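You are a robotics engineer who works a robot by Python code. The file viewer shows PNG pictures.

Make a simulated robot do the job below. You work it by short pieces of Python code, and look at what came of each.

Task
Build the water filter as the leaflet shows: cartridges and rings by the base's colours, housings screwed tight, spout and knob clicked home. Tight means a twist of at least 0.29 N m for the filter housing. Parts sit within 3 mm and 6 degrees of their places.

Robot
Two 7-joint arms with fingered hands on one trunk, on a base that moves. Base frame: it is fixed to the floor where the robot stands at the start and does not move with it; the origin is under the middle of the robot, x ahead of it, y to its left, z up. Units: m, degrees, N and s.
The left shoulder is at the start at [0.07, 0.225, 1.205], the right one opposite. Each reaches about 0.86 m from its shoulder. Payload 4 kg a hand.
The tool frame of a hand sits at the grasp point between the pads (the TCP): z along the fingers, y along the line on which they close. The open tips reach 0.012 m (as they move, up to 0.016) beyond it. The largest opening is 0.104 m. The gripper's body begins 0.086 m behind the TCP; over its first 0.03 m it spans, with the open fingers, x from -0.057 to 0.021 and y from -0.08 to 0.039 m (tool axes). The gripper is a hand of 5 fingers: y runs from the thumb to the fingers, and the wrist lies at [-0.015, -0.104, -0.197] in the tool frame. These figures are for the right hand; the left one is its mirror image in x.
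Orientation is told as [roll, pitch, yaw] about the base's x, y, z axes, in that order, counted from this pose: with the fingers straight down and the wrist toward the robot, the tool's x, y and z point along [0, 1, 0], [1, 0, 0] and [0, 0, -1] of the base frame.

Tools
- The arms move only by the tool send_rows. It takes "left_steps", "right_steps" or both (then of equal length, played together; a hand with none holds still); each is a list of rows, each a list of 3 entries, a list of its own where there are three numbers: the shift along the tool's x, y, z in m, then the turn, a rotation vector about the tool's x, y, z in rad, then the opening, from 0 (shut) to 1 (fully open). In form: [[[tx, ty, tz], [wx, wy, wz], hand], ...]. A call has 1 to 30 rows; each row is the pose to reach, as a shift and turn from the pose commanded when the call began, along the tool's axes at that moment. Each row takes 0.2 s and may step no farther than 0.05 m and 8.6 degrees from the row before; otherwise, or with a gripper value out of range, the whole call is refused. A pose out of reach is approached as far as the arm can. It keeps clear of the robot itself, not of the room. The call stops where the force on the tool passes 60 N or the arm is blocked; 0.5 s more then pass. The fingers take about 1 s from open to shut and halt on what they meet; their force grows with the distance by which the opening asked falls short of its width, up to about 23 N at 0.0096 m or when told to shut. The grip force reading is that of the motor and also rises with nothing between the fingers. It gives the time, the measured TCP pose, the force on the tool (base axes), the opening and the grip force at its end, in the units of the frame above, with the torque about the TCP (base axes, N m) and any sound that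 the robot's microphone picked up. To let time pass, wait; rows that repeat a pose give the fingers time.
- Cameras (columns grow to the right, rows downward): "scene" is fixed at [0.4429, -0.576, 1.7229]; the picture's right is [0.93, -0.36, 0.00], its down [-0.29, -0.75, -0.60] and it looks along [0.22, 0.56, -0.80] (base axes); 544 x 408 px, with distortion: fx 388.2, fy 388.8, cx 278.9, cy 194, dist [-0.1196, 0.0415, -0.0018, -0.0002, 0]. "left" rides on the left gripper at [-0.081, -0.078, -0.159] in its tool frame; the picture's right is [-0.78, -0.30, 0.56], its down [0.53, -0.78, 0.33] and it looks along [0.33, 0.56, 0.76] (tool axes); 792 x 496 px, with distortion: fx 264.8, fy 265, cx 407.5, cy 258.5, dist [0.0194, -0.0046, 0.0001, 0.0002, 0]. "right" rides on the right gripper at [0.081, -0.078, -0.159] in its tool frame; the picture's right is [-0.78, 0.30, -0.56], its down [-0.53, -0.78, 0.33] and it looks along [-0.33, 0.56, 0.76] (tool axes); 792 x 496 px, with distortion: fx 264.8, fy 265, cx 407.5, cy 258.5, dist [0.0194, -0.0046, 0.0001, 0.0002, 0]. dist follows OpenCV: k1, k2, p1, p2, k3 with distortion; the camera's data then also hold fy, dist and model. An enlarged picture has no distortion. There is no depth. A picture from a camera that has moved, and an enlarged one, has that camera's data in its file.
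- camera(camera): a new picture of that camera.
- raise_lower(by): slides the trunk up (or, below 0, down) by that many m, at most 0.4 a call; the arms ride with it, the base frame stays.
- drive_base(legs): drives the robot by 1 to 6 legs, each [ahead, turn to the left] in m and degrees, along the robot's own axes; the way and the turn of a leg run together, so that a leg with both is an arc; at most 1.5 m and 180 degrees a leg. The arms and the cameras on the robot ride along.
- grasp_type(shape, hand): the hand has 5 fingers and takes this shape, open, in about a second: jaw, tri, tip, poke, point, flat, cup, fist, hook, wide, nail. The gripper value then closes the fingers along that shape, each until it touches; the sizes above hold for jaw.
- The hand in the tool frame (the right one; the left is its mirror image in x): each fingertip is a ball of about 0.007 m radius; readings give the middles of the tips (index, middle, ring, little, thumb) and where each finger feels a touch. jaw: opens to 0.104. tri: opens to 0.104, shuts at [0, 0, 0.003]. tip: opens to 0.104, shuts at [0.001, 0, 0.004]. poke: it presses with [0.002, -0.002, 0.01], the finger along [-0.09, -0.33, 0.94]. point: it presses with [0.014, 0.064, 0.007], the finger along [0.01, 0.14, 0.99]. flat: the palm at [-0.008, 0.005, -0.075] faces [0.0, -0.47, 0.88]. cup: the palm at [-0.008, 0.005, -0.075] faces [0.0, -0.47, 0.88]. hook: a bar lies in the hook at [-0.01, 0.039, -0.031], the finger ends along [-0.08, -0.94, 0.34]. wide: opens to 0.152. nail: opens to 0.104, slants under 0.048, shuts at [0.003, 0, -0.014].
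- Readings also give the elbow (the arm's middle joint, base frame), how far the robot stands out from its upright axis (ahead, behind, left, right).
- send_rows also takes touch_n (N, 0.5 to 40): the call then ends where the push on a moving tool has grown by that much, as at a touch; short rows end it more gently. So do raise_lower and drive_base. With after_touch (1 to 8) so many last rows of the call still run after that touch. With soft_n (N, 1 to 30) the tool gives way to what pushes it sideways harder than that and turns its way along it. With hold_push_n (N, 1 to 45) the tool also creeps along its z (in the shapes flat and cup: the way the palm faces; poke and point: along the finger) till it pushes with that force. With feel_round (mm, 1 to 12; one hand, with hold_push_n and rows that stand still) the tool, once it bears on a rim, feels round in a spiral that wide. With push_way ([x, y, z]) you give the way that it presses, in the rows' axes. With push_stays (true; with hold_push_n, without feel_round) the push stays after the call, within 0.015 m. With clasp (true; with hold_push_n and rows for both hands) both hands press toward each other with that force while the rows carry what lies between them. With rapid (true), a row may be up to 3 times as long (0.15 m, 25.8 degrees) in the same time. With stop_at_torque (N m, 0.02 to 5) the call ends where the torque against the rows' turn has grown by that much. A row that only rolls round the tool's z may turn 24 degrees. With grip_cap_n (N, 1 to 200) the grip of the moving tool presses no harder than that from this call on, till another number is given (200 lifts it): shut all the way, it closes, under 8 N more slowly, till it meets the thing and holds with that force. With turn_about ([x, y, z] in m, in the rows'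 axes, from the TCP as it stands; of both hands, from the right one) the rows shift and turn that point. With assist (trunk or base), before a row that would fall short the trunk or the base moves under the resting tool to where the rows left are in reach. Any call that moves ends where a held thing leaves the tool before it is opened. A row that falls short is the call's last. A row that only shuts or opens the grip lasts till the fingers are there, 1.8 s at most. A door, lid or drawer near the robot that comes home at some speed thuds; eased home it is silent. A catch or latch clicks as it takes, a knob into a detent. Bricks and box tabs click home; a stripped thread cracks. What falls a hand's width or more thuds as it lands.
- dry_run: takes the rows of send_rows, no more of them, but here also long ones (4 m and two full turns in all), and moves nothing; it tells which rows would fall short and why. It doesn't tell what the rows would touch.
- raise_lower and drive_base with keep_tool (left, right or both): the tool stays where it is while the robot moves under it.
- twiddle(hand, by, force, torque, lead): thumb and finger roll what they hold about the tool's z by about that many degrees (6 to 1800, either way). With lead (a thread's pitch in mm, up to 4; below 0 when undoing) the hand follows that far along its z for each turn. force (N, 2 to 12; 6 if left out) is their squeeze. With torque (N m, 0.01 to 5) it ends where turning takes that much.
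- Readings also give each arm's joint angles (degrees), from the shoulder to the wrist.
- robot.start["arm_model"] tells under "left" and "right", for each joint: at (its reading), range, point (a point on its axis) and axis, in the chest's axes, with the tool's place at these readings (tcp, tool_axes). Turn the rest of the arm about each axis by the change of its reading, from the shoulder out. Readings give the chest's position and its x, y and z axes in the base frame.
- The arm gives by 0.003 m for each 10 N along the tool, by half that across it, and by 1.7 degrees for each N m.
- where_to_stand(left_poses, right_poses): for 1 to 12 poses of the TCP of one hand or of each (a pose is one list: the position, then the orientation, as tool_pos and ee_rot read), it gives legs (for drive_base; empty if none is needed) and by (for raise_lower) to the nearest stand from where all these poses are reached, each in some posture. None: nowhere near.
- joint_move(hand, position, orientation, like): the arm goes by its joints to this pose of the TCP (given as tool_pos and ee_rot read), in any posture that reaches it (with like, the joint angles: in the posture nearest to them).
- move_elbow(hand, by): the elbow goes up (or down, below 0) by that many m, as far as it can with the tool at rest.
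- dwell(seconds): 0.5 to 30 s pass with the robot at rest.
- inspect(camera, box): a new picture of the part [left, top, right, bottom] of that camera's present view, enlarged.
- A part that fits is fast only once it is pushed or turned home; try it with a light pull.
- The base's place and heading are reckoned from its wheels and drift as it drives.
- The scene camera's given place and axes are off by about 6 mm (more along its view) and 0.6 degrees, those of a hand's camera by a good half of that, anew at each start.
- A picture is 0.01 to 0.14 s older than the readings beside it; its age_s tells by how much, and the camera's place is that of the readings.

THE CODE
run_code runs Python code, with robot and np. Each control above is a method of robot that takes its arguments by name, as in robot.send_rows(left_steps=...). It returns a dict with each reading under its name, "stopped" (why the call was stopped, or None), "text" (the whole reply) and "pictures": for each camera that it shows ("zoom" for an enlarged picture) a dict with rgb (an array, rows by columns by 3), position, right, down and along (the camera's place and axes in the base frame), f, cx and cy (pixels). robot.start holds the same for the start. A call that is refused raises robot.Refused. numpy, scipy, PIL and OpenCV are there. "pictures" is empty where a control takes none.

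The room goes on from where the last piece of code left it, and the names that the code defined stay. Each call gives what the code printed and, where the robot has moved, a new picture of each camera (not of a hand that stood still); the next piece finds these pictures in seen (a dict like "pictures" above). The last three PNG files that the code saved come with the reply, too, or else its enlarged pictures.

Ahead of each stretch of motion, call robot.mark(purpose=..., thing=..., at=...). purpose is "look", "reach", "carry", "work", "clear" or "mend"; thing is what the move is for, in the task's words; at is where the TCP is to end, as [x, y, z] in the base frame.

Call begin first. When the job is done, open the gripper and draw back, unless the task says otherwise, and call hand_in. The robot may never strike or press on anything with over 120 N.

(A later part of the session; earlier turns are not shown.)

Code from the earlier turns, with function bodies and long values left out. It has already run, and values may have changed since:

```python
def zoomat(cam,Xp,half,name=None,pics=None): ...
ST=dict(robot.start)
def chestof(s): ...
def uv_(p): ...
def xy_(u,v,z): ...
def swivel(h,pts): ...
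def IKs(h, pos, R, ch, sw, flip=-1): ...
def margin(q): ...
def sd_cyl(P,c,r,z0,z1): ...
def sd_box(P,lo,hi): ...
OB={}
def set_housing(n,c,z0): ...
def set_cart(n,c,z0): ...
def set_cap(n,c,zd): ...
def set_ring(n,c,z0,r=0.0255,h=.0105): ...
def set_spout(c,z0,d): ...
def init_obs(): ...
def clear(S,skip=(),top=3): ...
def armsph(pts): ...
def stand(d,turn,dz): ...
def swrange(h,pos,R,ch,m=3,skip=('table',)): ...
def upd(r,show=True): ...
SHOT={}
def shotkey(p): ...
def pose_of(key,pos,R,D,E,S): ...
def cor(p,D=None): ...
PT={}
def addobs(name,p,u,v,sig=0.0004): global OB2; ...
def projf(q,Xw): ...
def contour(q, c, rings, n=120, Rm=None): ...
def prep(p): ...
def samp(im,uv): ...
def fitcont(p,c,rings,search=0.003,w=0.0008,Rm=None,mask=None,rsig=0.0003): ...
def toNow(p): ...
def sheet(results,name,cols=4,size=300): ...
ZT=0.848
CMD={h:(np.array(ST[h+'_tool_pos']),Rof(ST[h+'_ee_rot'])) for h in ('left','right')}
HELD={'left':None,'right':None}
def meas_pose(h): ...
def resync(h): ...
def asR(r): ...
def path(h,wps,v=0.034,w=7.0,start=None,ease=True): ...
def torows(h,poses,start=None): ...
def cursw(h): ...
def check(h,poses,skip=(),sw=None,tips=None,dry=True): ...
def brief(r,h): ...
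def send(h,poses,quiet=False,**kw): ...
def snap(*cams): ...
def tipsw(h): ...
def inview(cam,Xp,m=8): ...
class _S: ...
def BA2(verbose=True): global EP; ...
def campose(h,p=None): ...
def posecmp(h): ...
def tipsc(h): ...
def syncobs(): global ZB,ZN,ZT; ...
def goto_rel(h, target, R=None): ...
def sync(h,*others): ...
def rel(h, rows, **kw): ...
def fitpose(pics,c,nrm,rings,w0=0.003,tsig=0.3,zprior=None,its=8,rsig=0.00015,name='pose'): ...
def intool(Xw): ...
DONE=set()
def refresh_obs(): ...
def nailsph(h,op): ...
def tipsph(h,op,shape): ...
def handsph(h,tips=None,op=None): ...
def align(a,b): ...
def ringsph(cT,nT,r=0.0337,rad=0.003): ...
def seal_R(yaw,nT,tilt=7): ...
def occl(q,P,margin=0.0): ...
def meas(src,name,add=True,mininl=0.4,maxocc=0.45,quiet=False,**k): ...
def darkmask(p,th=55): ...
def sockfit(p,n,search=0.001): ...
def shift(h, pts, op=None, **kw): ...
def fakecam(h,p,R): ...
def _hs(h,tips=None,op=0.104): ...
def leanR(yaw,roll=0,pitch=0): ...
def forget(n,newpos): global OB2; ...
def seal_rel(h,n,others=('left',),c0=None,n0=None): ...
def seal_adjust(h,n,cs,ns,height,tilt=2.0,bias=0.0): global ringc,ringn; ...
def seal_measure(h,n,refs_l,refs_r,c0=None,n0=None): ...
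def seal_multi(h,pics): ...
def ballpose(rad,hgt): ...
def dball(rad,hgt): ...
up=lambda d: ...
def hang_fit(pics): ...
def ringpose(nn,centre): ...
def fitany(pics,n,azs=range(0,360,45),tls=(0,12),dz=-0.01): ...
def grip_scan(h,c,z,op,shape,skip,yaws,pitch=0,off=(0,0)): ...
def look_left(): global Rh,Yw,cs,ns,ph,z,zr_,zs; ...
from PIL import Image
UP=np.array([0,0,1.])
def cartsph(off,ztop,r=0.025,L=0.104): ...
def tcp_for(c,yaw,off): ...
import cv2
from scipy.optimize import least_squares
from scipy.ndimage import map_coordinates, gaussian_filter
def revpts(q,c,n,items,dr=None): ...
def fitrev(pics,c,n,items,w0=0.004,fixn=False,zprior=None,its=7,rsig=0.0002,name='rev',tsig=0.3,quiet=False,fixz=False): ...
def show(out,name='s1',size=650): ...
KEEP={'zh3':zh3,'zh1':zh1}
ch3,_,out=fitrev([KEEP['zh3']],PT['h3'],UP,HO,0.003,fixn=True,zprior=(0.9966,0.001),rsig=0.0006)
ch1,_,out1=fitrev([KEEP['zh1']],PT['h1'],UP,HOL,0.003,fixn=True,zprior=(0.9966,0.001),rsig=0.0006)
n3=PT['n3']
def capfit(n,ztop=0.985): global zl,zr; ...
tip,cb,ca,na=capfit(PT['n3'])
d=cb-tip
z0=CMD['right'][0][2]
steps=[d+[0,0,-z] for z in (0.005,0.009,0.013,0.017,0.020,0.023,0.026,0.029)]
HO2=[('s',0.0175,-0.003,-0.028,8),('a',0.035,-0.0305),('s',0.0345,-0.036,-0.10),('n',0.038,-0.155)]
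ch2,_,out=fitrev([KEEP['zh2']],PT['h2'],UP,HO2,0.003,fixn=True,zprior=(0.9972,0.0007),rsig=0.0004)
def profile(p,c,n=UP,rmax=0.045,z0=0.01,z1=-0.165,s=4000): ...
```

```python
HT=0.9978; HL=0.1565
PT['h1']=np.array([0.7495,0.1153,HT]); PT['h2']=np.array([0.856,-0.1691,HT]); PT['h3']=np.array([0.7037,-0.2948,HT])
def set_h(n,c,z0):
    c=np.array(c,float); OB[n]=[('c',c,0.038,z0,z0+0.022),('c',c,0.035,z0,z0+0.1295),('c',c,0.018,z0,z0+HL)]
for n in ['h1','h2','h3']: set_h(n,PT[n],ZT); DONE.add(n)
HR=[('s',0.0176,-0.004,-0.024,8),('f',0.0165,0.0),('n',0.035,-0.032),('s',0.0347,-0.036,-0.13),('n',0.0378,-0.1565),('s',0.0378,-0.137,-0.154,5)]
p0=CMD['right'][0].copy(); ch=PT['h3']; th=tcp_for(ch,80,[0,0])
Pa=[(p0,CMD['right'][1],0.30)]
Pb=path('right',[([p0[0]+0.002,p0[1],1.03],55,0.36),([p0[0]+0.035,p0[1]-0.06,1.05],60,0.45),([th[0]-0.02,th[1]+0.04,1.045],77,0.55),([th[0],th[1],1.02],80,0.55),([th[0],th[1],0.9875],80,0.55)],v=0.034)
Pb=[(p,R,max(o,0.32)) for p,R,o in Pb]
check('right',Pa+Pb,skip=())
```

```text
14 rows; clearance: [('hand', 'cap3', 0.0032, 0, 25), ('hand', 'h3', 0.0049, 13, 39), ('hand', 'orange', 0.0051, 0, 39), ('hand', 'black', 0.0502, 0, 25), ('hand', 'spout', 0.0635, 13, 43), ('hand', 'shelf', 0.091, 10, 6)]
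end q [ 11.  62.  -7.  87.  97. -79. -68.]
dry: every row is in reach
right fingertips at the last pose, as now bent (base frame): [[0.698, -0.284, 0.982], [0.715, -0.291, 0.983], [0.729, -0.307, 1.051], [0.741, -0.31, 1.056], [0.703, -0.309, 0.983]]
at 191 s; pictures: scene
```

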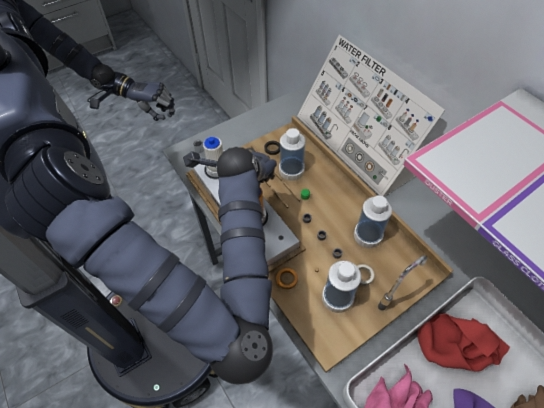

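```python
robot.mark(purpose='clear',thing='blue cap on cartridge 3',at=[float(p0[0]),float(p0[1]),1.03])
send('right',Pa,quiet=True)
robot.mark(purpose='reach',thing='housing for socket 3',at=[float(th[0]),float(th[1]),0.987])
r=send('right',Pb)
sync('right','left')
zr=zoomat('right',ch-[0,0,0.06],0.09,'zr')
cc,nn,out=fitrev([zr],ch,UP,HR,0.003,fixn=True,zprior=(HT,0.0003)); show(out)
pos,R=campose('right'); print(R.T@(cc-pos), ST['right_fingertips'])
zl=zoomat('left',[n3[0],n3[1],0.985],0.05,'zl')
```

```text
t 196.0 | tool_pos [0.7058, -0.2992, 0.9852] | ee_rot [0.4, -0.1, 80.3] | force [0.5, -0.1, 0.4] | wrist_torque [-0.02, -0.01, -0.02] | opening 0.0565 | gripper_force 0.1 | joint angles [25.3, 74.6, -35.2, 85.7, 112.6, -65.9, -73.0] | elbow [0.4074, -0.48, 1.2416]
   > right joints allow a turn about the tool's z of: [40.0, -120.0]
   cmd [ 0.7037 -0.2948  0.9875] [ 0.  0. 80.]
right at [ 0.7036 -0.2976  0.985 ] [ 0.34 -0.18 80.17]
rev c [ 0.7025 -0.2958  0.9977] n [0. 0. 1.] tilt 0.0 inl [np.float64(0.71)] dr [[0.12, 0.27, 0.05, 0.12, -0.25, -0.11]]
[ 0.0014  0.0016 -0.0127] [[0.0092, 0.0343, 0.0037], [-0.0086, 0.035, 0.0032], [-0.0247, -0.0075, -0.0552], [-0.0355, -0.0079, -0.0617], [0.0, -0.0368, 0.003]]
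at 196 s; pictures: scene, right, zr.png, s1.png, zl.png
```

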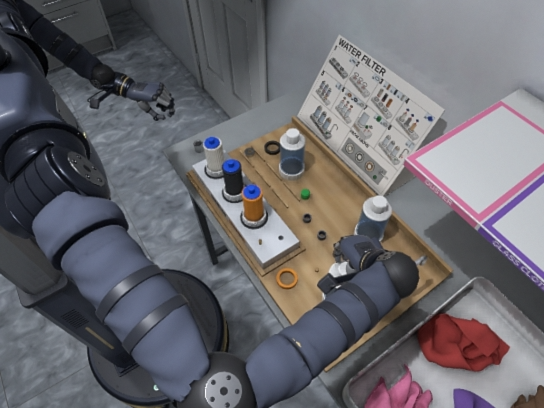

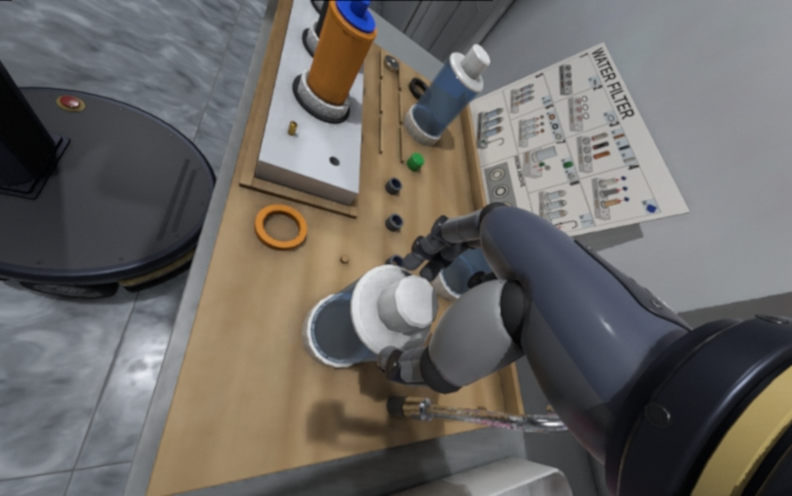

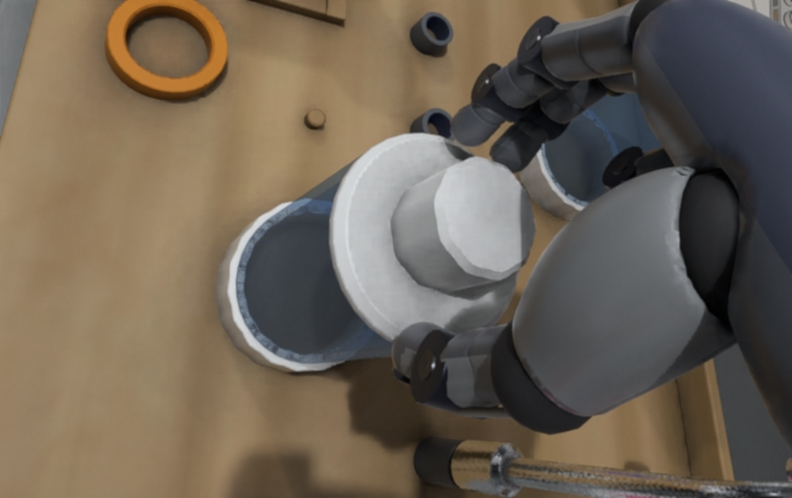

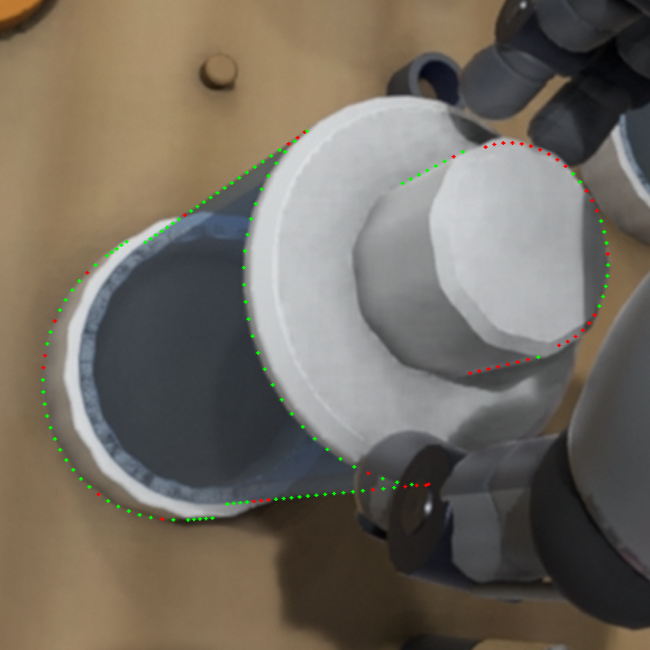

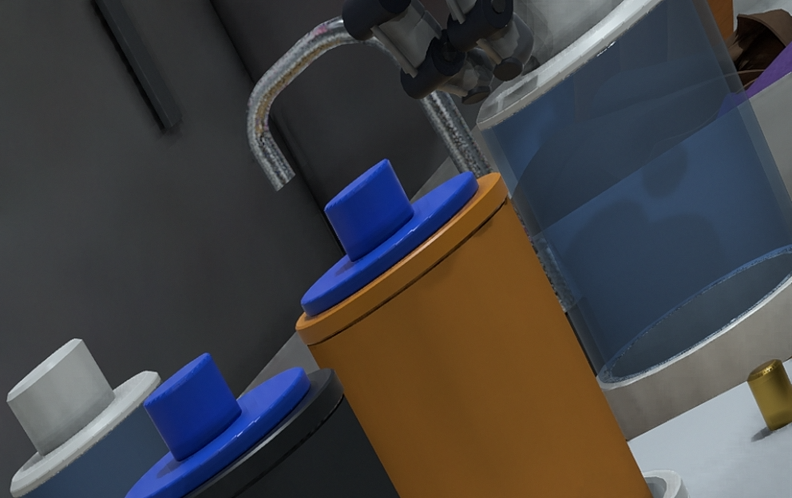

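```python
KEEP['spoutA']=zoomat('right',[0.80,-0.354,0.92],0.09,'zs')
q=R.T@(cc-pos); dd=[q[0],q[1]+0.0003,0]
r=rel('right',[[dd,[0,0,0],0.48],[dd,[0,0,0],0.1]],grip_cap_n=20)
print(ST['right_fingertips'])
zr=zoomat('right',ch-[0,0,0.06],0.09,'zr')
cc,nn,out=fitrev([zr],ch,UP,HR,0.002,zprior=(HT,0.0003),tsig=0.05)
pos,R=campose('right'); print(R.T@(cc-pos),R.T@nn)
```

```text
t 197.5 | tool_pos [0.7038, -0.2967, 0.9852] | ee_rot [0.3, -0.1, 80.1] | force [-0.3, 0.0, 0.5] | wrist_torque [0.02, 0.02, 0.02] | opening 0.0275 | gripper_force 19.9 | joint angles [25.3, 74.5, -35.3, 86.2, 112.3, -65.7, -72.6] | elbow [0.4074, -0.48, 1.2416]
   > right_touch: [[0.0054, 0.0172, 0.0035], [-0.0077, 0.0171, 0.0039], -, -, [0.0011, -0.0167, 0.0032]]
   > right joints allow a turn about the tool's z of: [40.0, -120.0]
right at [ 0.704  -0.2951  0.985 ] [ 0.33 -0.11 80.19]
[[0.008, 0.0207, 0.0037], [-0.0088, 0.0207, 0.0028], [-0.0248, -0.0062, -0.0614], [-0.0367, -0.0074, -0.0665], [0.0012, -0.0222, 0.0025]]
rev c [ 0.7041 -0.2949  0.9984] n [0.0087 0.003  1.    ] tilt 0.5 inl [np.float64(0.76)] dr [[0.22, 0.34, 0.02, 0.26, -0.12, 0.07]]
[ 0.0001  0.0002 -0.0135] [-0.0023  0.0064 -1.    ]
at 198 s; pictures: scene, right, zs.png, zr.png
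```

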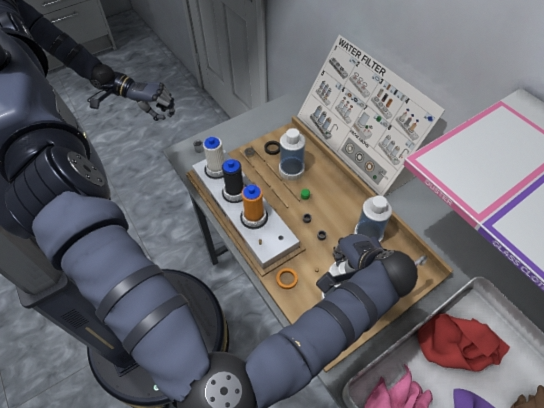

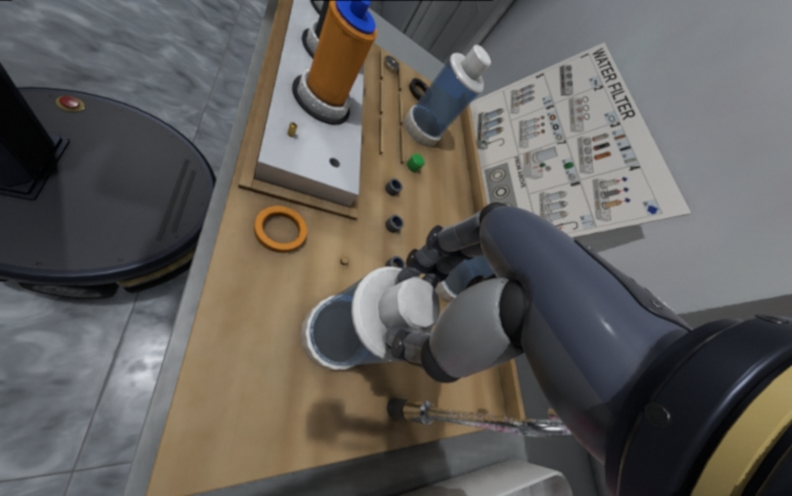

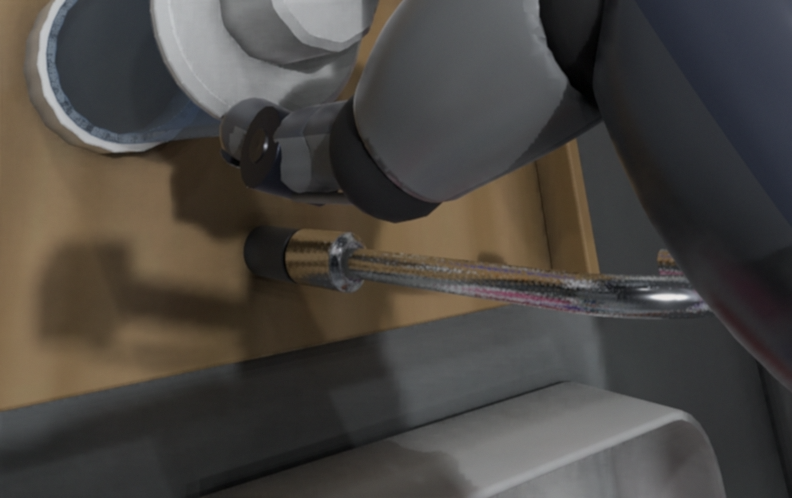

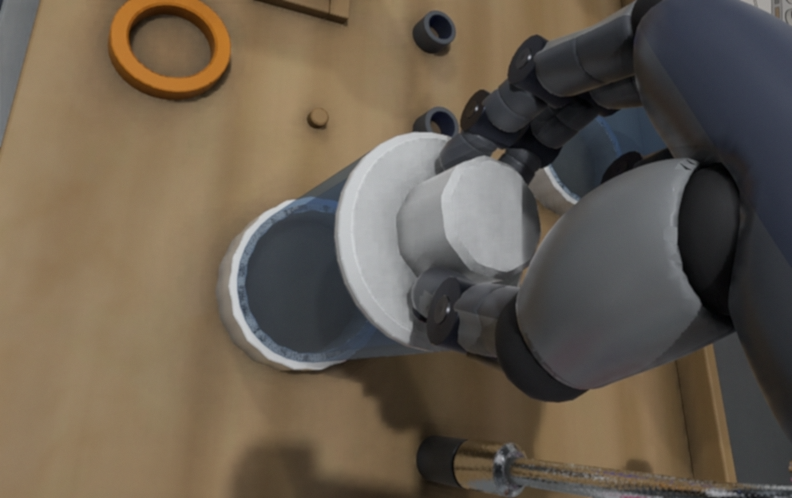

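```python
def housesph(gz):
    S=[[0,0,z,0.035] for z in np.linspace(gz+0.05,gz+0.12,4)]
    for a in np.linspace(0,2*np.pi,12,endpoint=False): S.append([0.030*np.cos(a),0.030*np.sin(a),gz+HL-0.008,0.008])
    return np.array(S)
gz=-0.013; HELD['right']=housesph(gz)
p0=CMD['right'][0].copy(); n3=PT['n3']; zh=1.0035+0.012+gz+HL
P=path('right',[([p0[0]-0.002,p0[1]+0.002,1.02],80,0.1),([0.675,-0.23,1.11],100,0.1),([0.63,-0.12,1.168],140,0.1),([n3[0]+0.004,n3[1]-0.01,1.168],165,0.1),([n3[0],n3[1],zh],168,0.1)],v=0.03,w=6.5)
check('right',P,skip=('h3',))
```

```text
18 rows; clearance: [('held', 'table', 0.0075, 0, 11), ('held', 'cap3', 0.0135, 17, 3), ('held', 'rw', 0.0233, 0, 9), ('held', 'orange', 0.0308, 17, 6), ('held', 'black', 0.0523, 17, 9), ('held', 'spout', 0.0594, 0, 11)]
end q [ 91.  41. -86. 101. 129. -97. -92.]
dry: every row is in reach
right fingertips at the last pose, as now bent (base frame): [[0.565, -0.032, 1.156], [0.568, -0.016, 1.157], [0.599, -0.006, 1.221], [0.601, 0.005, 1.226], [0.608, -0.034, 1.157]]
at 198 s; pictures: scene
```

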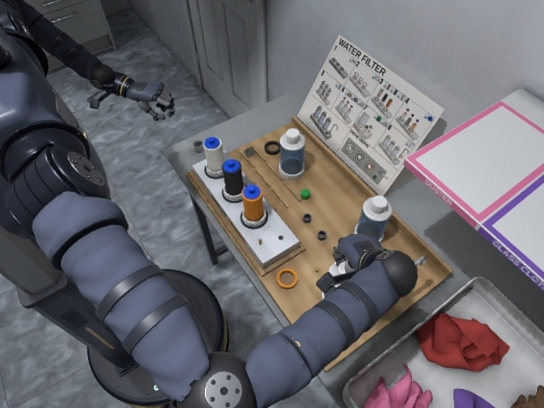

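```python
robot.mark(purpose='carry',thing='housing for socket 3',at=[float(n3[0]),float(n3[1]),1.04])
r=send('right',P)
OB.pop('h3',None)
sync('right','left')
zl=zoomat('left',[n3[0],n3[1],1.06],0.13,'zl'); zr=zoomat('right',[n3[0],n3[1],1.03],0.11,'zr')
```

```text
t 201.6 | tool_pos [0.5858, -0.0283, 1.1611] | ee_rot [0.1, 0.0, 168.0] | force [0.1, 0.1, -0.8] | wrist_torque [0.02, 0.0, 0.0] | opening 0.0265 | gripper_force 20.2 | joint angles [78.9, 39.4, -69.3, 101.0, 122.4, -105.3, -85.2] | elbow [0.5792, -0.3164, 1.2815]
   > right_touch: [[0.0057, 0.0171, 0.0046], [-0.0083, 0.0169, 0.0046], -, -, [0.0002, -0.0159, 0.0025]]
   > right joints allow a turn about the tool's z of: [270.0, -100.0]
   cmd [ 0.5875 -0.0285  1.159 ] [  0.   0. 168.]
right at [ 0.5835 -0.0271  1.1608] [ -0.03  -0.1  168.01]
at 202 s; pictures: scene, right, zl.png, zr.png
```

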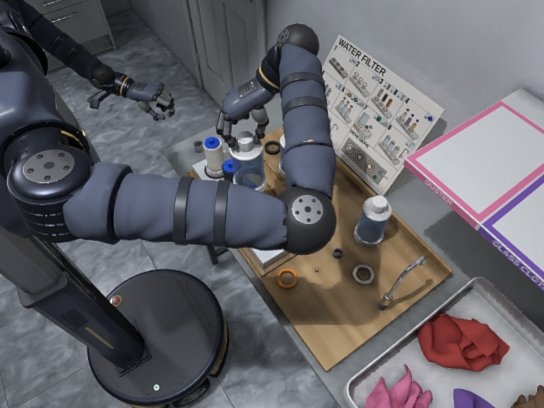

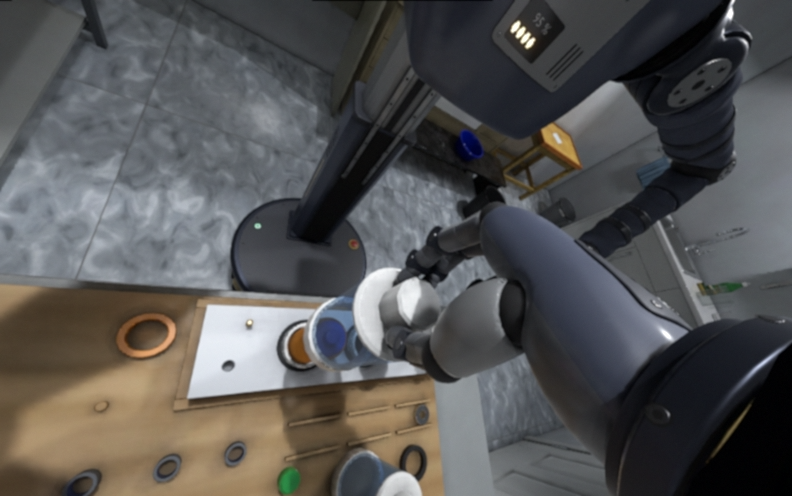

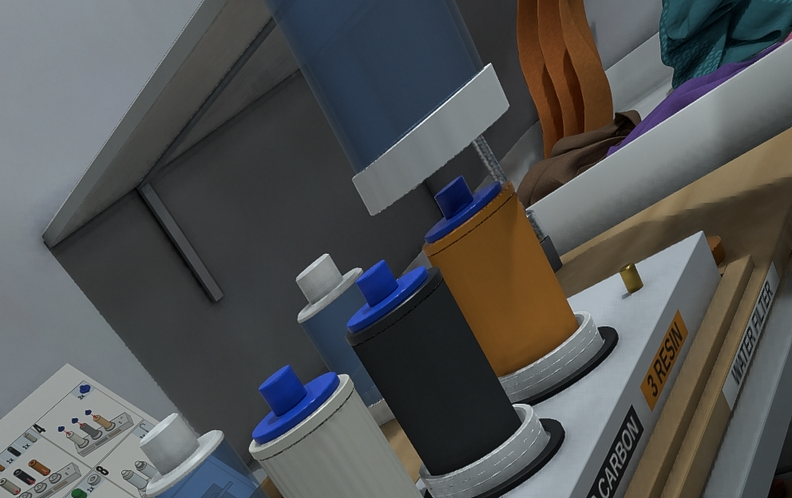

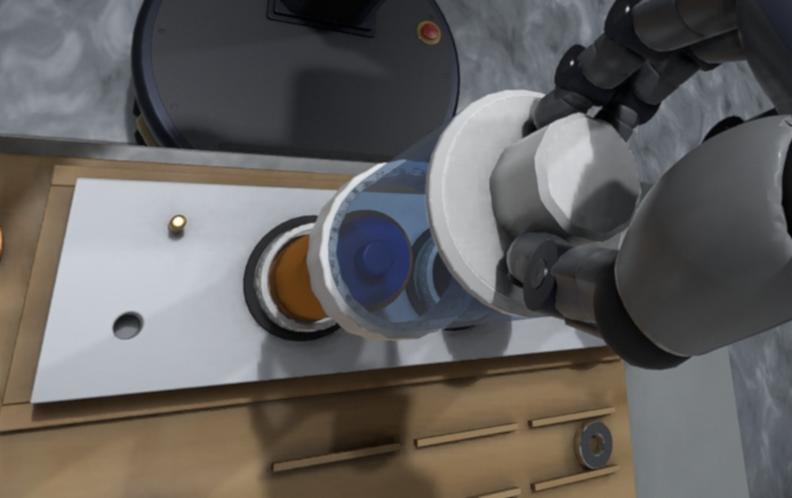

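```python
HLf=[('s',0.0347,-0.036,-0.13),('s',0.0378,-0.137,-0.154,8),('n',0.0378,-0.1565),('n',0.0378,-0.1345)]
meas(zr,'n3',maxocc=0.9,mininl=0.25); meas(zr,'hole',maxocc=0.9); BA2(False)
def housefit(n,c0=None,w0=0.004,left=None):
    pos,R=campose('right')
    if c0 is None: c0=pos+R@np.array([0,0,gz])
    c,nn,out=fitrev([zl,zr],c0,-R[:,2],[left or HLf,HR],w0,rsig=0.00025,name='housing',tsig=0.05)
    bot=c-nn*HL
    print('bottom',bot,'d(mm)',(bot-PT[n])*1000,'top d',(c-PT[n])[:2]*1000,'in tool',R.T@(c-pos),R.T@nn)
    show(out); return c,nn,bot
cc,nn,bot=housefit('n3')
```

```text
n3 right d(mm) [-0.78  0.76] dr [0.73 0.65] inl 0.30 
hole right d(mm) [-0.5   0.44] dr [-0.02] inl 0.87 
housing c [ 0.5825 -0.026   1.173 ] n [-0.0248 -0.008   0.9997] tilt 1.5 inl [np.float64(0.81), np.float64(0.68)] dr [[0.26, 0.09, -0.06, -0.05], [0.21, -0.18, 0.08, 0.4, -0.08, -0.1]]
bottom [ 0.5863 -0.0247  1.0166] d(mm) [ -0.9861   3.6612 116.7052] top d [-4.8662  2.4118] in tool [-0.0009  0.0013 -0.0122] [ 0.0124  0.0243 -0.9996]
at 202 s; pictures: s1.png
```

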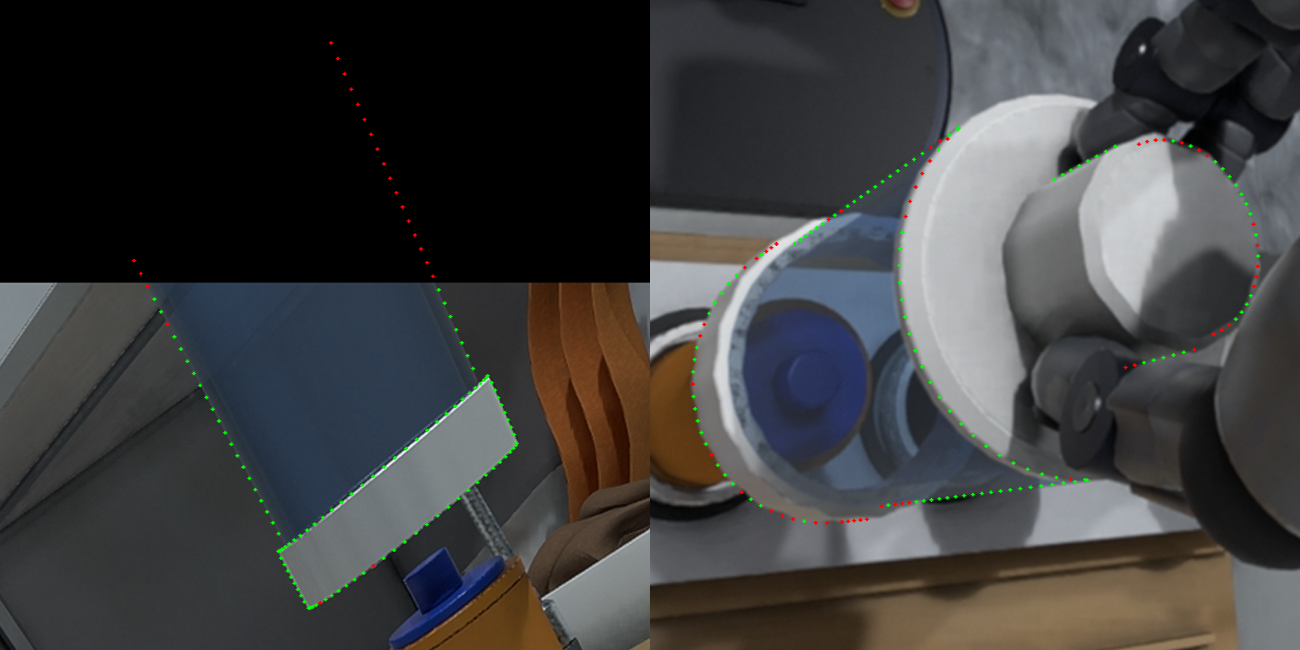

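```python
def level_pose(c,nn,tgt_bot,L):
    pos,R=CMD['right']; A=align(nn,UP); top=np.array([tgt_bot[0],tgt_bot[1],tgt_bot[2]+L])
    return top+A@(pos-c),A@R
print(np.round(align(nn,UP)@nn,4))
pa,Ra=level_pose(cc,nn,[n3[0],n3[1],1.006],HL); pb,Rb=level_pose(cc,nn,[n3[0],n3[1],0.908],HL)
P=path('right',[(pa,Ra,0.1),(pa-[0,0,0.02],Ra,0.1),(pb,Rb,0.1)],v=0.016)
P=[(p,R_,0.1) for p,R_,o in P]
print([np.round(p[0],4) for p in P][:4],len(P))
check('right',P,skip=('orange','cap3'))
```

```text
[-0.  0.  1.]
[array([ 0.5871, -0.0291,  1.1547]), array([ 0.5882, -0.0297,  1.1403]), array([ 0.5882, -0.0297,  1.1256]), array([ 0.5882, -0.0297,  1.1109])] 9
9 rows; clearance: [('held', 's3', 0.0052, 8, 3), ('held', 'base', 0.0279, 8, 12), ('held', 's2', 0.0373, 8, 9), ('held', 'black', 0.0393, 3, 9), ('held', 'cap2', 0.043, 2, 9), ('hand', 'cap2', 0.0808, 8, 39)]
end q [  67.   39.  -72.   98.  111. -101.  -94.]
dry: every row is in reach
right fingertips at the last pose, as now bent (base frame): [[0.571, -0.035, 1.048], [0.573, -0.018, 1.048], [0.603, -0.008, 1.116], [0.606, 0.004, 1.122], [0.613, -0.036, 1.048]]
at 202 s; pictures: scene
```

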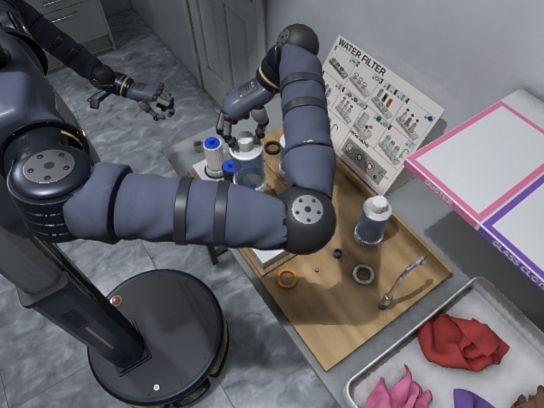

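```python
r=send('right',P)
sync('right','left')
zl=zoomat('left',[n3[0],n3[1],0.965],0.11,'zl'); zr=zoomat('right',[n3[0],n3[1],0.95],0.09,'zr')
cc,nn,bot=housefit('n3',w0=0.003)
```

```text
t 203.8 | tool_pos [0.5925, -0.0314, 1.0496] | ee_rot [0.7, -1.2, 168.0] | force [0.4, 0.0, -1.1] | wrist_torque [0.01, 0.0, 0.01] | opening 0.0265 | gripper_force 20.2 | joint angles [68.4, 39.4, -74.2, 97.2, 111.6, -99.5, -95.1] | elbow [0.5677, -0.3172, 1.2317]
   > right_touch: [[0.0059, 0.0177, 0.0033], [-0.0082, 0.0172, 0.0038], -, -, [-0.0004, -0.0175, 0.0029]]
   > right joints allow a turn about the tool's z of: [230.0, -100.0]
   cmd [ 0.5882 -0.0297  1.0523] [  0.71  -1.39 168.  ]
right at [ 0.5906 -0.0318  1.049 ] [  0.83  -1.11 167.95]
housing c [ 0.5908 -0.032   1.0626] n [ 0.0045 -0.0055  1.    ] tilt 0.4 inl [np.float64(0.4), np.float64(0.77)] dr [[-1.25, -0.55, 0.13, -0.15], [-0.02, 0.65, -0.06, 0.11, -0.07, -0.07]]
bottom [ 0.5901 -0.0312  0.9061] d(mm) [ 2.7898 -2.8073  6.2907] top d [ 3.4985 -3.664 ] in tool [ 0.0004 -0.     -0.0136] [ 0.0189  0.0139 -0.9997]
at 204 s; pictures: scene, right, zl.png, zr.png, s1.png
```

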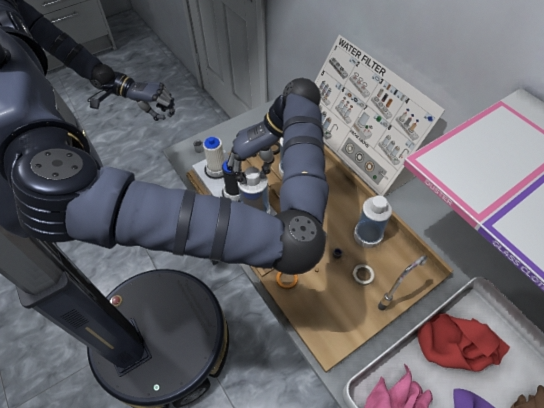

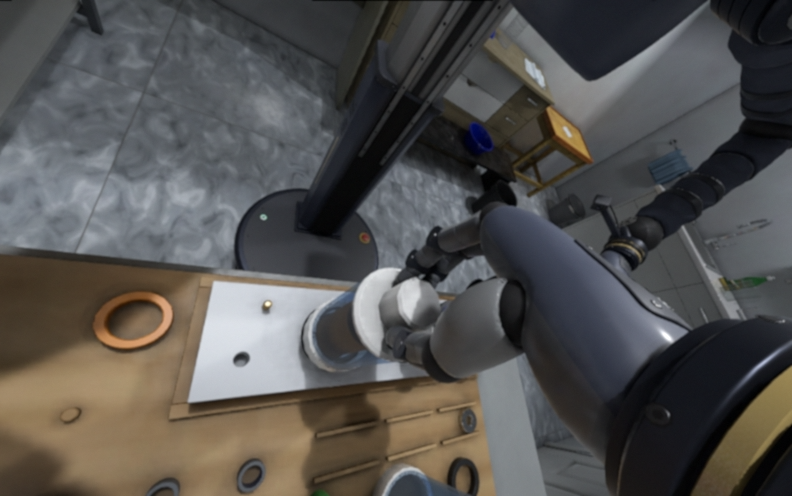

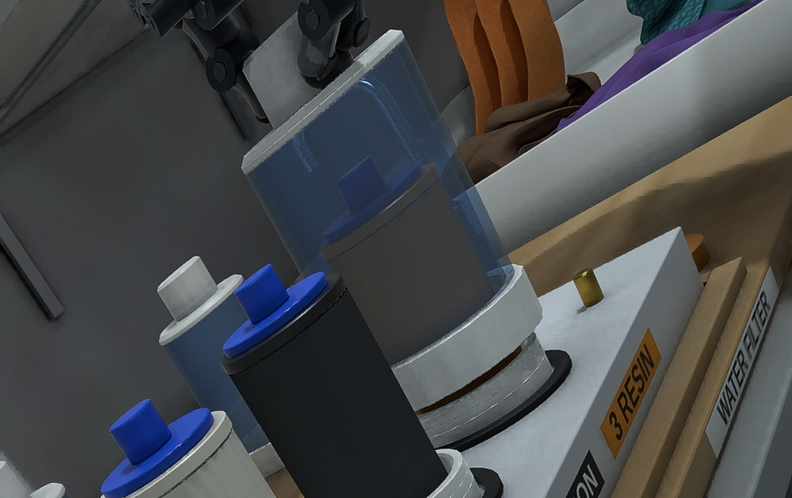

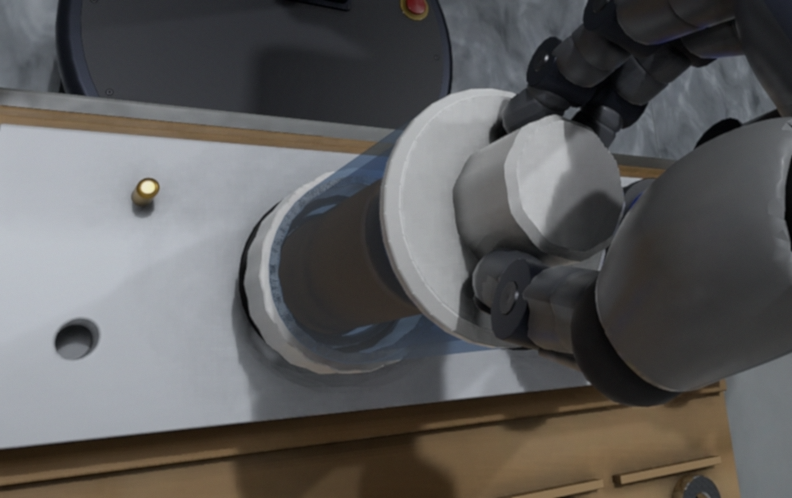

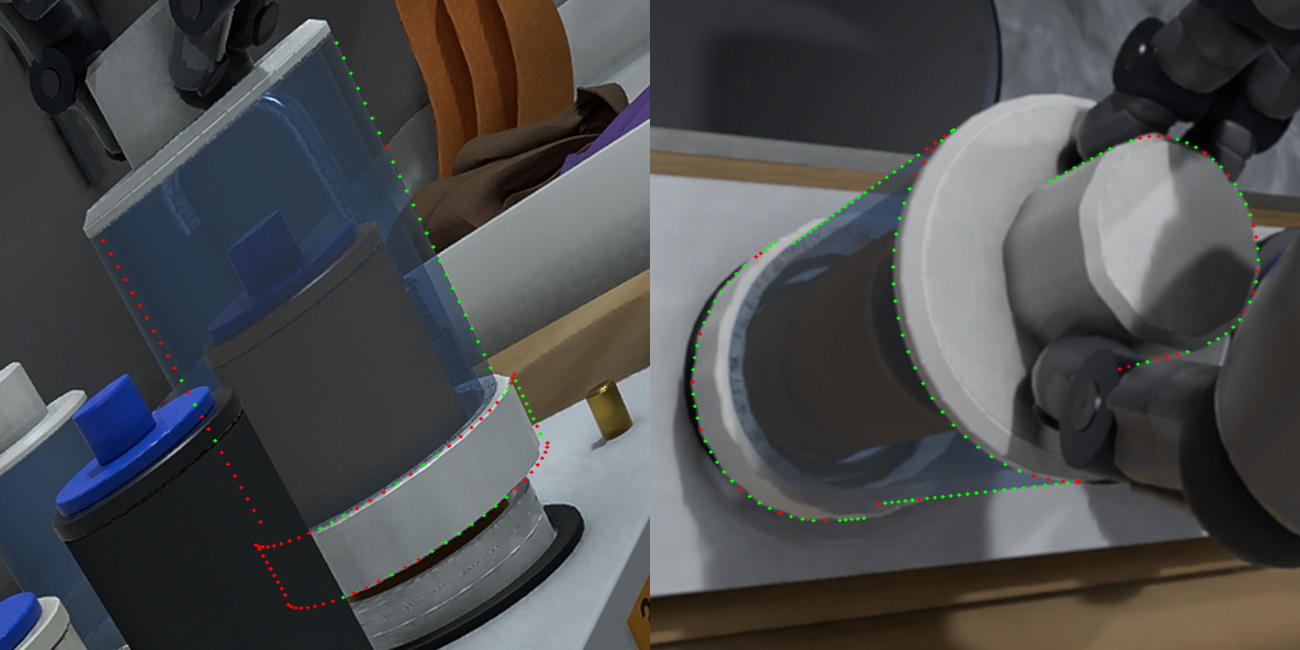

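```python
def edges(q,im,Pw,Tw,w):
    uv=projf(q,Pw); t=projf(q,Pw+Tw*1e-4)-uv; t/=np.linalg.norm(t,axis=1)[:,None]+1e-12; N=np.c_[-t[:,1],t[:,0]]
    sc=q['f']/np.linalg.norm(Pw.mean(0)-np.array(q['position']))
    W=max(w*sc,2.0); s=np.arange(-W-1,W+1.01,0.5); g=0
    for o in(-2,0,2):
        X=uv[:,None,:]+s[None,:,None]*N[:,None,:]+o*t[:,None,:]
        g=g+np.stack([map_coordinates(im[...,k],[X[...,1],X[...,0]],order=1,mode='nearest') for k in range(3)],-1)/3
    G=np.linalg.norm(g[:,2:]-g[:,:-2],axis=-1); ss=s[1:-1]; Gw=G*np.exp(-0.5*(ss/W)**2)[None]
    j=np.clip(Gw.argmax(1),1,len(ss)-2); ar=np.arange(len(j)); a_,b_,c_=G[ar,j-1],G[ar,j],G[ar,j+1]
    off=np.clip(0.5*(a_-c_)/(a_-2*b_+c_-1e-9),-1,1)*0.5; tgt=uv+(ss[j]+off)[:,None]*N
    H,Wd=im.shape[:2]; ok=(uv[:,0]>3)&(uv[:,0]<Wd-4)&(uv[:,1]>3)&(uv[:,1]<H-4)
    return tgt,N,np.minimum(b_/0.05,1)*ok*(b_>0.012),sc
def linepts(a,b,n=20):
    a=np.array(a,float);b=np.array(b,float); return np.linspace(a,b,n),np.tile((b-a)/np.linalg.norm(b-a),(n,1))
def tie(sets,w0=0.003,its=6,quiet=False):
    """sets: [(pic,[ (c,items) | (P,T,'pts') ])] all of one shot"""
    key=shotkey(sets[0][0]); assert all(shotkey(p)==key for p,_ in sets)
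    x=np.array(SHOT.get(key,np.zeros(6)),float); D=[]
    for p,objs in sets:
        q=cor(p); im=gaussian_filter(np.log(p['rgb'].astype(float)+12),(1,1,0))
        for o in objs:
            if len(o)==3: Pw,Tw=o[0],o[1]
            else: Pw,Tw,_=revpts(q,np.array(o[0],float),UP,o[1])
            D.append((p,im,Pw,Tw))
    for it in range(its):
        w=max(w0*0.6**it,0.0007); SHOT[key]=x.copy(); obs=[edges(cor(p),im,Pw,Tw,w) for p,im,Pw,Tw in D]
        def f(x,raw=False):
            SHOT[key]=x.copy(); res=[]; qs={id(p):cor(p) for p,_ in sets}
            for (p,im,Pw,Tw),(tgt,N,wt,sc) in zip(D,obs):
                e=((projf(qs[id(p)],Pw)-tgt)*N).sum(1)/sc; k=max(w/4,0.0002)
                res.append(e if raw else 0.5*wt*np.sign(e)*np.sqrt(np.log1p((e/k)**2)))
            return res if raw else np.concatenate(res+[x/SHSIG])
        x=least_squares(f,x,x_scale=SHSIG,max_nfev=20).x
    E=f(x,True); SHOT[key]=x.copy(); out=[]
    for p,_ in sets:
        idx=[i for i,d in enumerate(D) if d[0] is p]
        out.append(('tie',dict(p=p,uv=np.vstack([projf(cor(p),D[i][2]) for i in idx]),inl=np.concatenate([(np.abs(E[i])<0.00035)&(obs[i][2]>0.2) for i in idx]))))
    if not quiet: print('tie',np.round(x*1000,2),[round(float(((np.abs(e)<0.00035)&(o[2]>0.2)).mean()),2) for e,o in zip(E,obs)])
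    return out
# which entries of SHOT are shifts?
k=shotkey(zl); sv=SHOT.get(k); q0=cor(zl)
for i in range(6):
    x=np.zeros(6) if sv is None else sv.copy(); x[i]+=0.001; SHOT[k]=x; q1=cor(zl); print(i,np.round((np.array(q1['position'])-q0['position'])*1000,2),np.round((np.array(q1['along'])-q0['along'])*1000,2))
if sv is None: SHOT.pop(k)
else: SHOT[k]=sv
print(cor(zl)['position'], PT['hole'],PT['stem'])
zl1=zoomat('left',(PT['n1']+PT['n2'])/2+[0,0,-0.005],0.06,'zl1')
```

```text
0 [1. 0. 0.] [0. 0. 0.]
1 [0. 1. 0.] [0. 0. 0.]
2 [0. 0. 1.] [0. 0. 0.]
3 [0. 0. 0.] [ 0.    0.34 -0.23]
4 [0. 0. 0.] [-0.34 -0.   -0.91]
5 [0. 0. 0.] [ 0.23  0.91 -0.  ]
[0.2825 0.359  1.0487] [ 0.6292 -0.111   0.88  ] [ 0.5752 -0.1078  0.8958]
at 204 s; pictures: zl1.png
```

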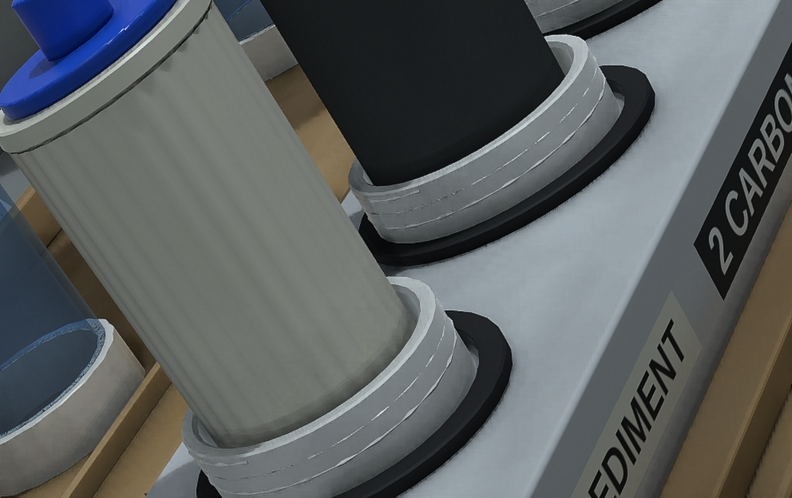

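```python
SHSIG=np.array([0.0006]*3+[0.0015]*3)
NK=[('s',0.0302,-0.002,-0.015,8),('n',0.0302,0.0),('n',0.0266,0.0)]
STEM=[('s',0.0040,-0.003,-0.013,6)]
zl3=zoomat('left',(PT['n3']+PT['stem'])/2+[0,0,0.005],0.06,'zl3')
o1=tie([(zl1,[(PT['n1'],NK),(PT['n2'],NK)]),(zl3,[(PT['n3'],NK[:1]),(PT['stem'],STEM)])])
zr3=zoomat('right',(PT['hole']+PT['stem']+PT['n3'])/3,0.06,'zr3')
o2=tie([(zr3,[(PT['hole'],[('a',0.0067,0.0)]),(PT['stem'],[('s',0.004,-0.003,-0.013,6),('f',0.004,-0.0005)])])])
show(o1+o2,'s2',520)
cc,nn,bot=housefit('n3',c0=cc,w0=0.003)
```

```text
tie [ 0.15  0.09 -0.2  -0.69  0.3  -0.83] [0.87, 0.76, 0.44, 0.67]
tie [ 0.39  0.66  0.16  0.97 -0.7  -1.55] [0.77, 0.5]
housing c [ 0.5916 -0.031   1.0629] n [ 0.0051 -0.0051  1.    ] tilt 0.4 inl [np.float64(0.49), np.float64(0.79)] dr [[0.18, -0.04, 0.06, -0.03], [0.12, 0.48, 0.02, 0.11, -0.04, -0.02]]
bottom [ 0.5908 -0.0302  0.9064] d(mm) [ 3.4209 -1.784   6.5392] top d [ 4.2228 -2.586 ] in tool [-0.0008 -0.0005 -0.0139] [ 0.0185  0.0134 -0.9997]
at 204 s; pictures: zr3.png, s2.png, s1.png
```

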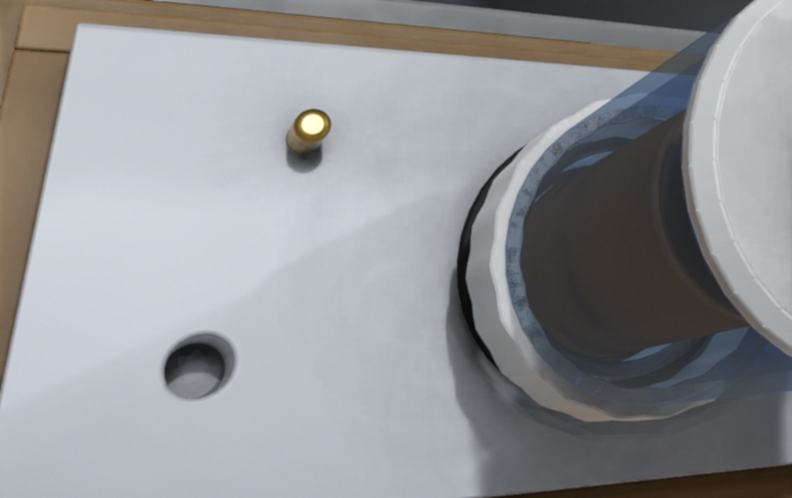

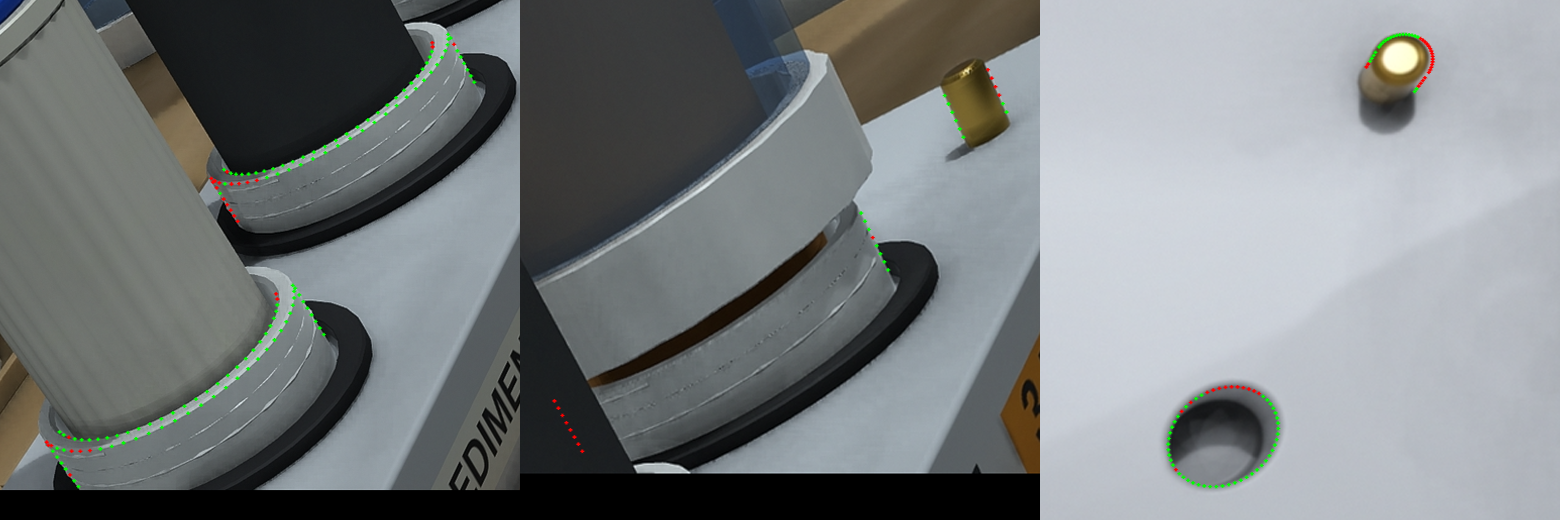

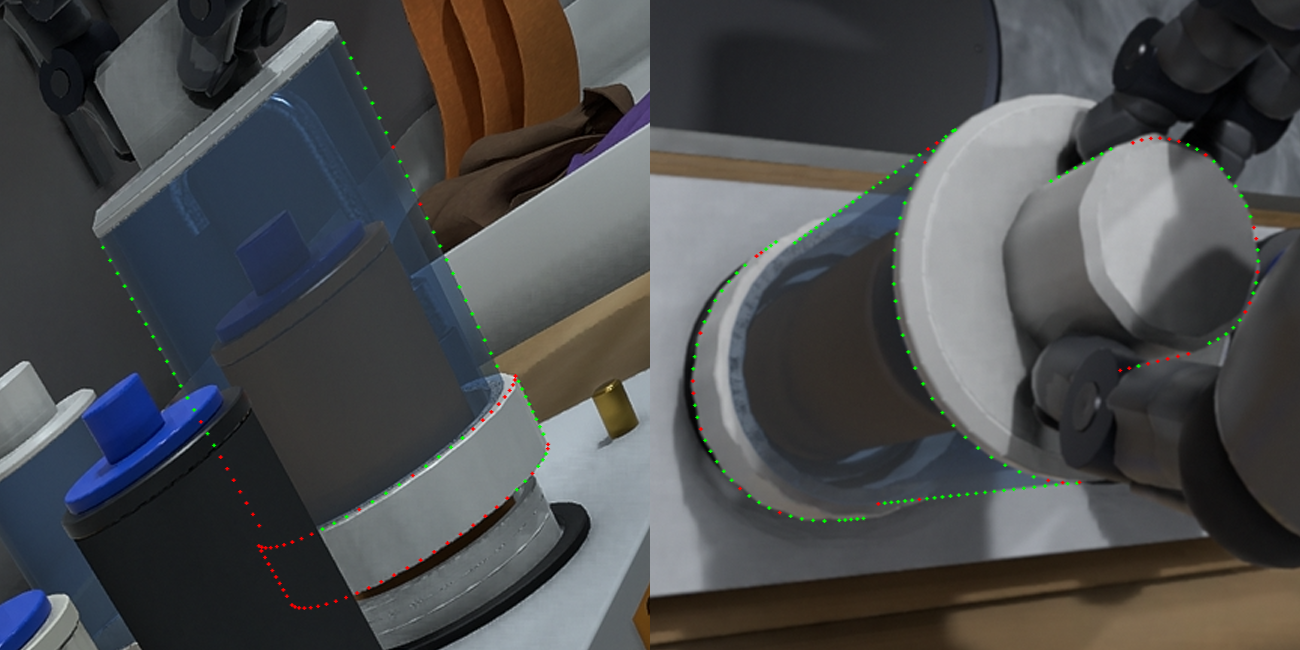

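```python
n3=PT['n3']
CMD['right']=campose('right')
pa,Ra=level_pose(cc,nn,[n3[0],n3[1],0.9045],HL)
P=[(pa-[0,0,z],Ra,0.1) for z in (0,0.002,0.004,0.006,0.008,0.010,0.012,0.015,0.018,0.021)]
r=send('right',P,touch_n=4)
def lookhouse(n,first=False):
    global zl,zr,zl1,zl3,zr3
    sync('right','left'); c=PT[n]
    zl=zoomat('left',[c[0],c[1],0.96],0.11,'zl'); zr=zoomat('right',[c[0],c[1],0.95],0.09,'zr')
    zl1=zoomat('left',(PT['n1']+PT['n2'])/2+[0,0,-0.005],0.06,'zl1')
    zl3=zoomat('left',(PT['n3']+PT['stem'])/2+[0,0,0.005],0.06,'zl3')
    zr3=zoomat('right',(PT['hole']+PT['stem']+PT['n3'])/3,0.06,'zr3')
lookhouse('n3')
tie([(zl1,[(PT['n1'],NK),(PT['n2'],NK)]),(zl3,[(PT['stem'],STEM)])])
tie([(zr3,[(PT['hole'],[('a',0.0067,0.0)]),(PT['stem'],[('s',0.004,-0.003,-0.013,6),('f',0.004,-0.0005)])])])
cc,nn,bot=housefit('n3',w0=0.003)
Image.fromarray(zl3['rgb']).save('zl3.png')
```

```text
STOPPED: stopped in row 8 (right hand): the force on the tool changed by as much as was asked; the commanded pose now lies on the row's line, as far along as the tool got
t 205.9 | tool_pos [0.589, -0.0288, 1.0408] | ee_rot [0.8, -1.1, 168.0] | force [2.0, -0.8, -1.7] | wrist_torque [-0.03, -0.02, 0.02] | opening 0.0265 | gripper_force 20.0 | joint angles [67.3, 39.1, -74.5, 97.6, 110.6, -98.6, -95.0] | elbow [0.567, -0.3167, 1.2279]
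   > right_touch: [[0.0063, 0.0167, 0.0042], [-0.0076, 0.0167, 0.004], -, -, [0.0005, -0.0183, 0.0032]]
   > right joints allow a turn about the tool's z of: [230.0, -100.0]
   > stopped in row 8 (right hand): the force on the tool changed by as much as was asked; the commanded pose now lies on the row's line, as far along as the tool got
   cmd [ 0.589  -0.0288  1.0408] [  0.8  -1.1 168. ]
right at [ 0.587  -0.0288  1.0406] [  0.65  -1.12 167.87]
tie [ 0.27 -0.26 -0.16 -1.26 -0.09  0.52] [0.84, 0.78, 1.0]
tie [ 0.24  0.1   0.06 -0.22 -0.4  -1.56] [0.68, 0.55]
housing c [ 0.5877 -0.0286  1.0535] n [ 0.0003 -0.0006  1.    ] tilt 0.0 inl [np.float64(0.53), np.float64(0.78)] dr [[0.24, 0.02, 0.21, -0.13], [0.1, 0.68, 0.08, 0.2, -0.09, 0.03]]
bottom [ 0.5876 -0.0285  0.897 ] d(mm) [ 0.3138 -0.0962 -2.8737] top d [ 0.3636 -0.1846] in tool [-0.0003 -0.0004 -0.0129] [ 0.0118  0.0191 -0.9997]
at 206 s; pictures: scene, right, zr3.png, s1.png, zl3.png
```

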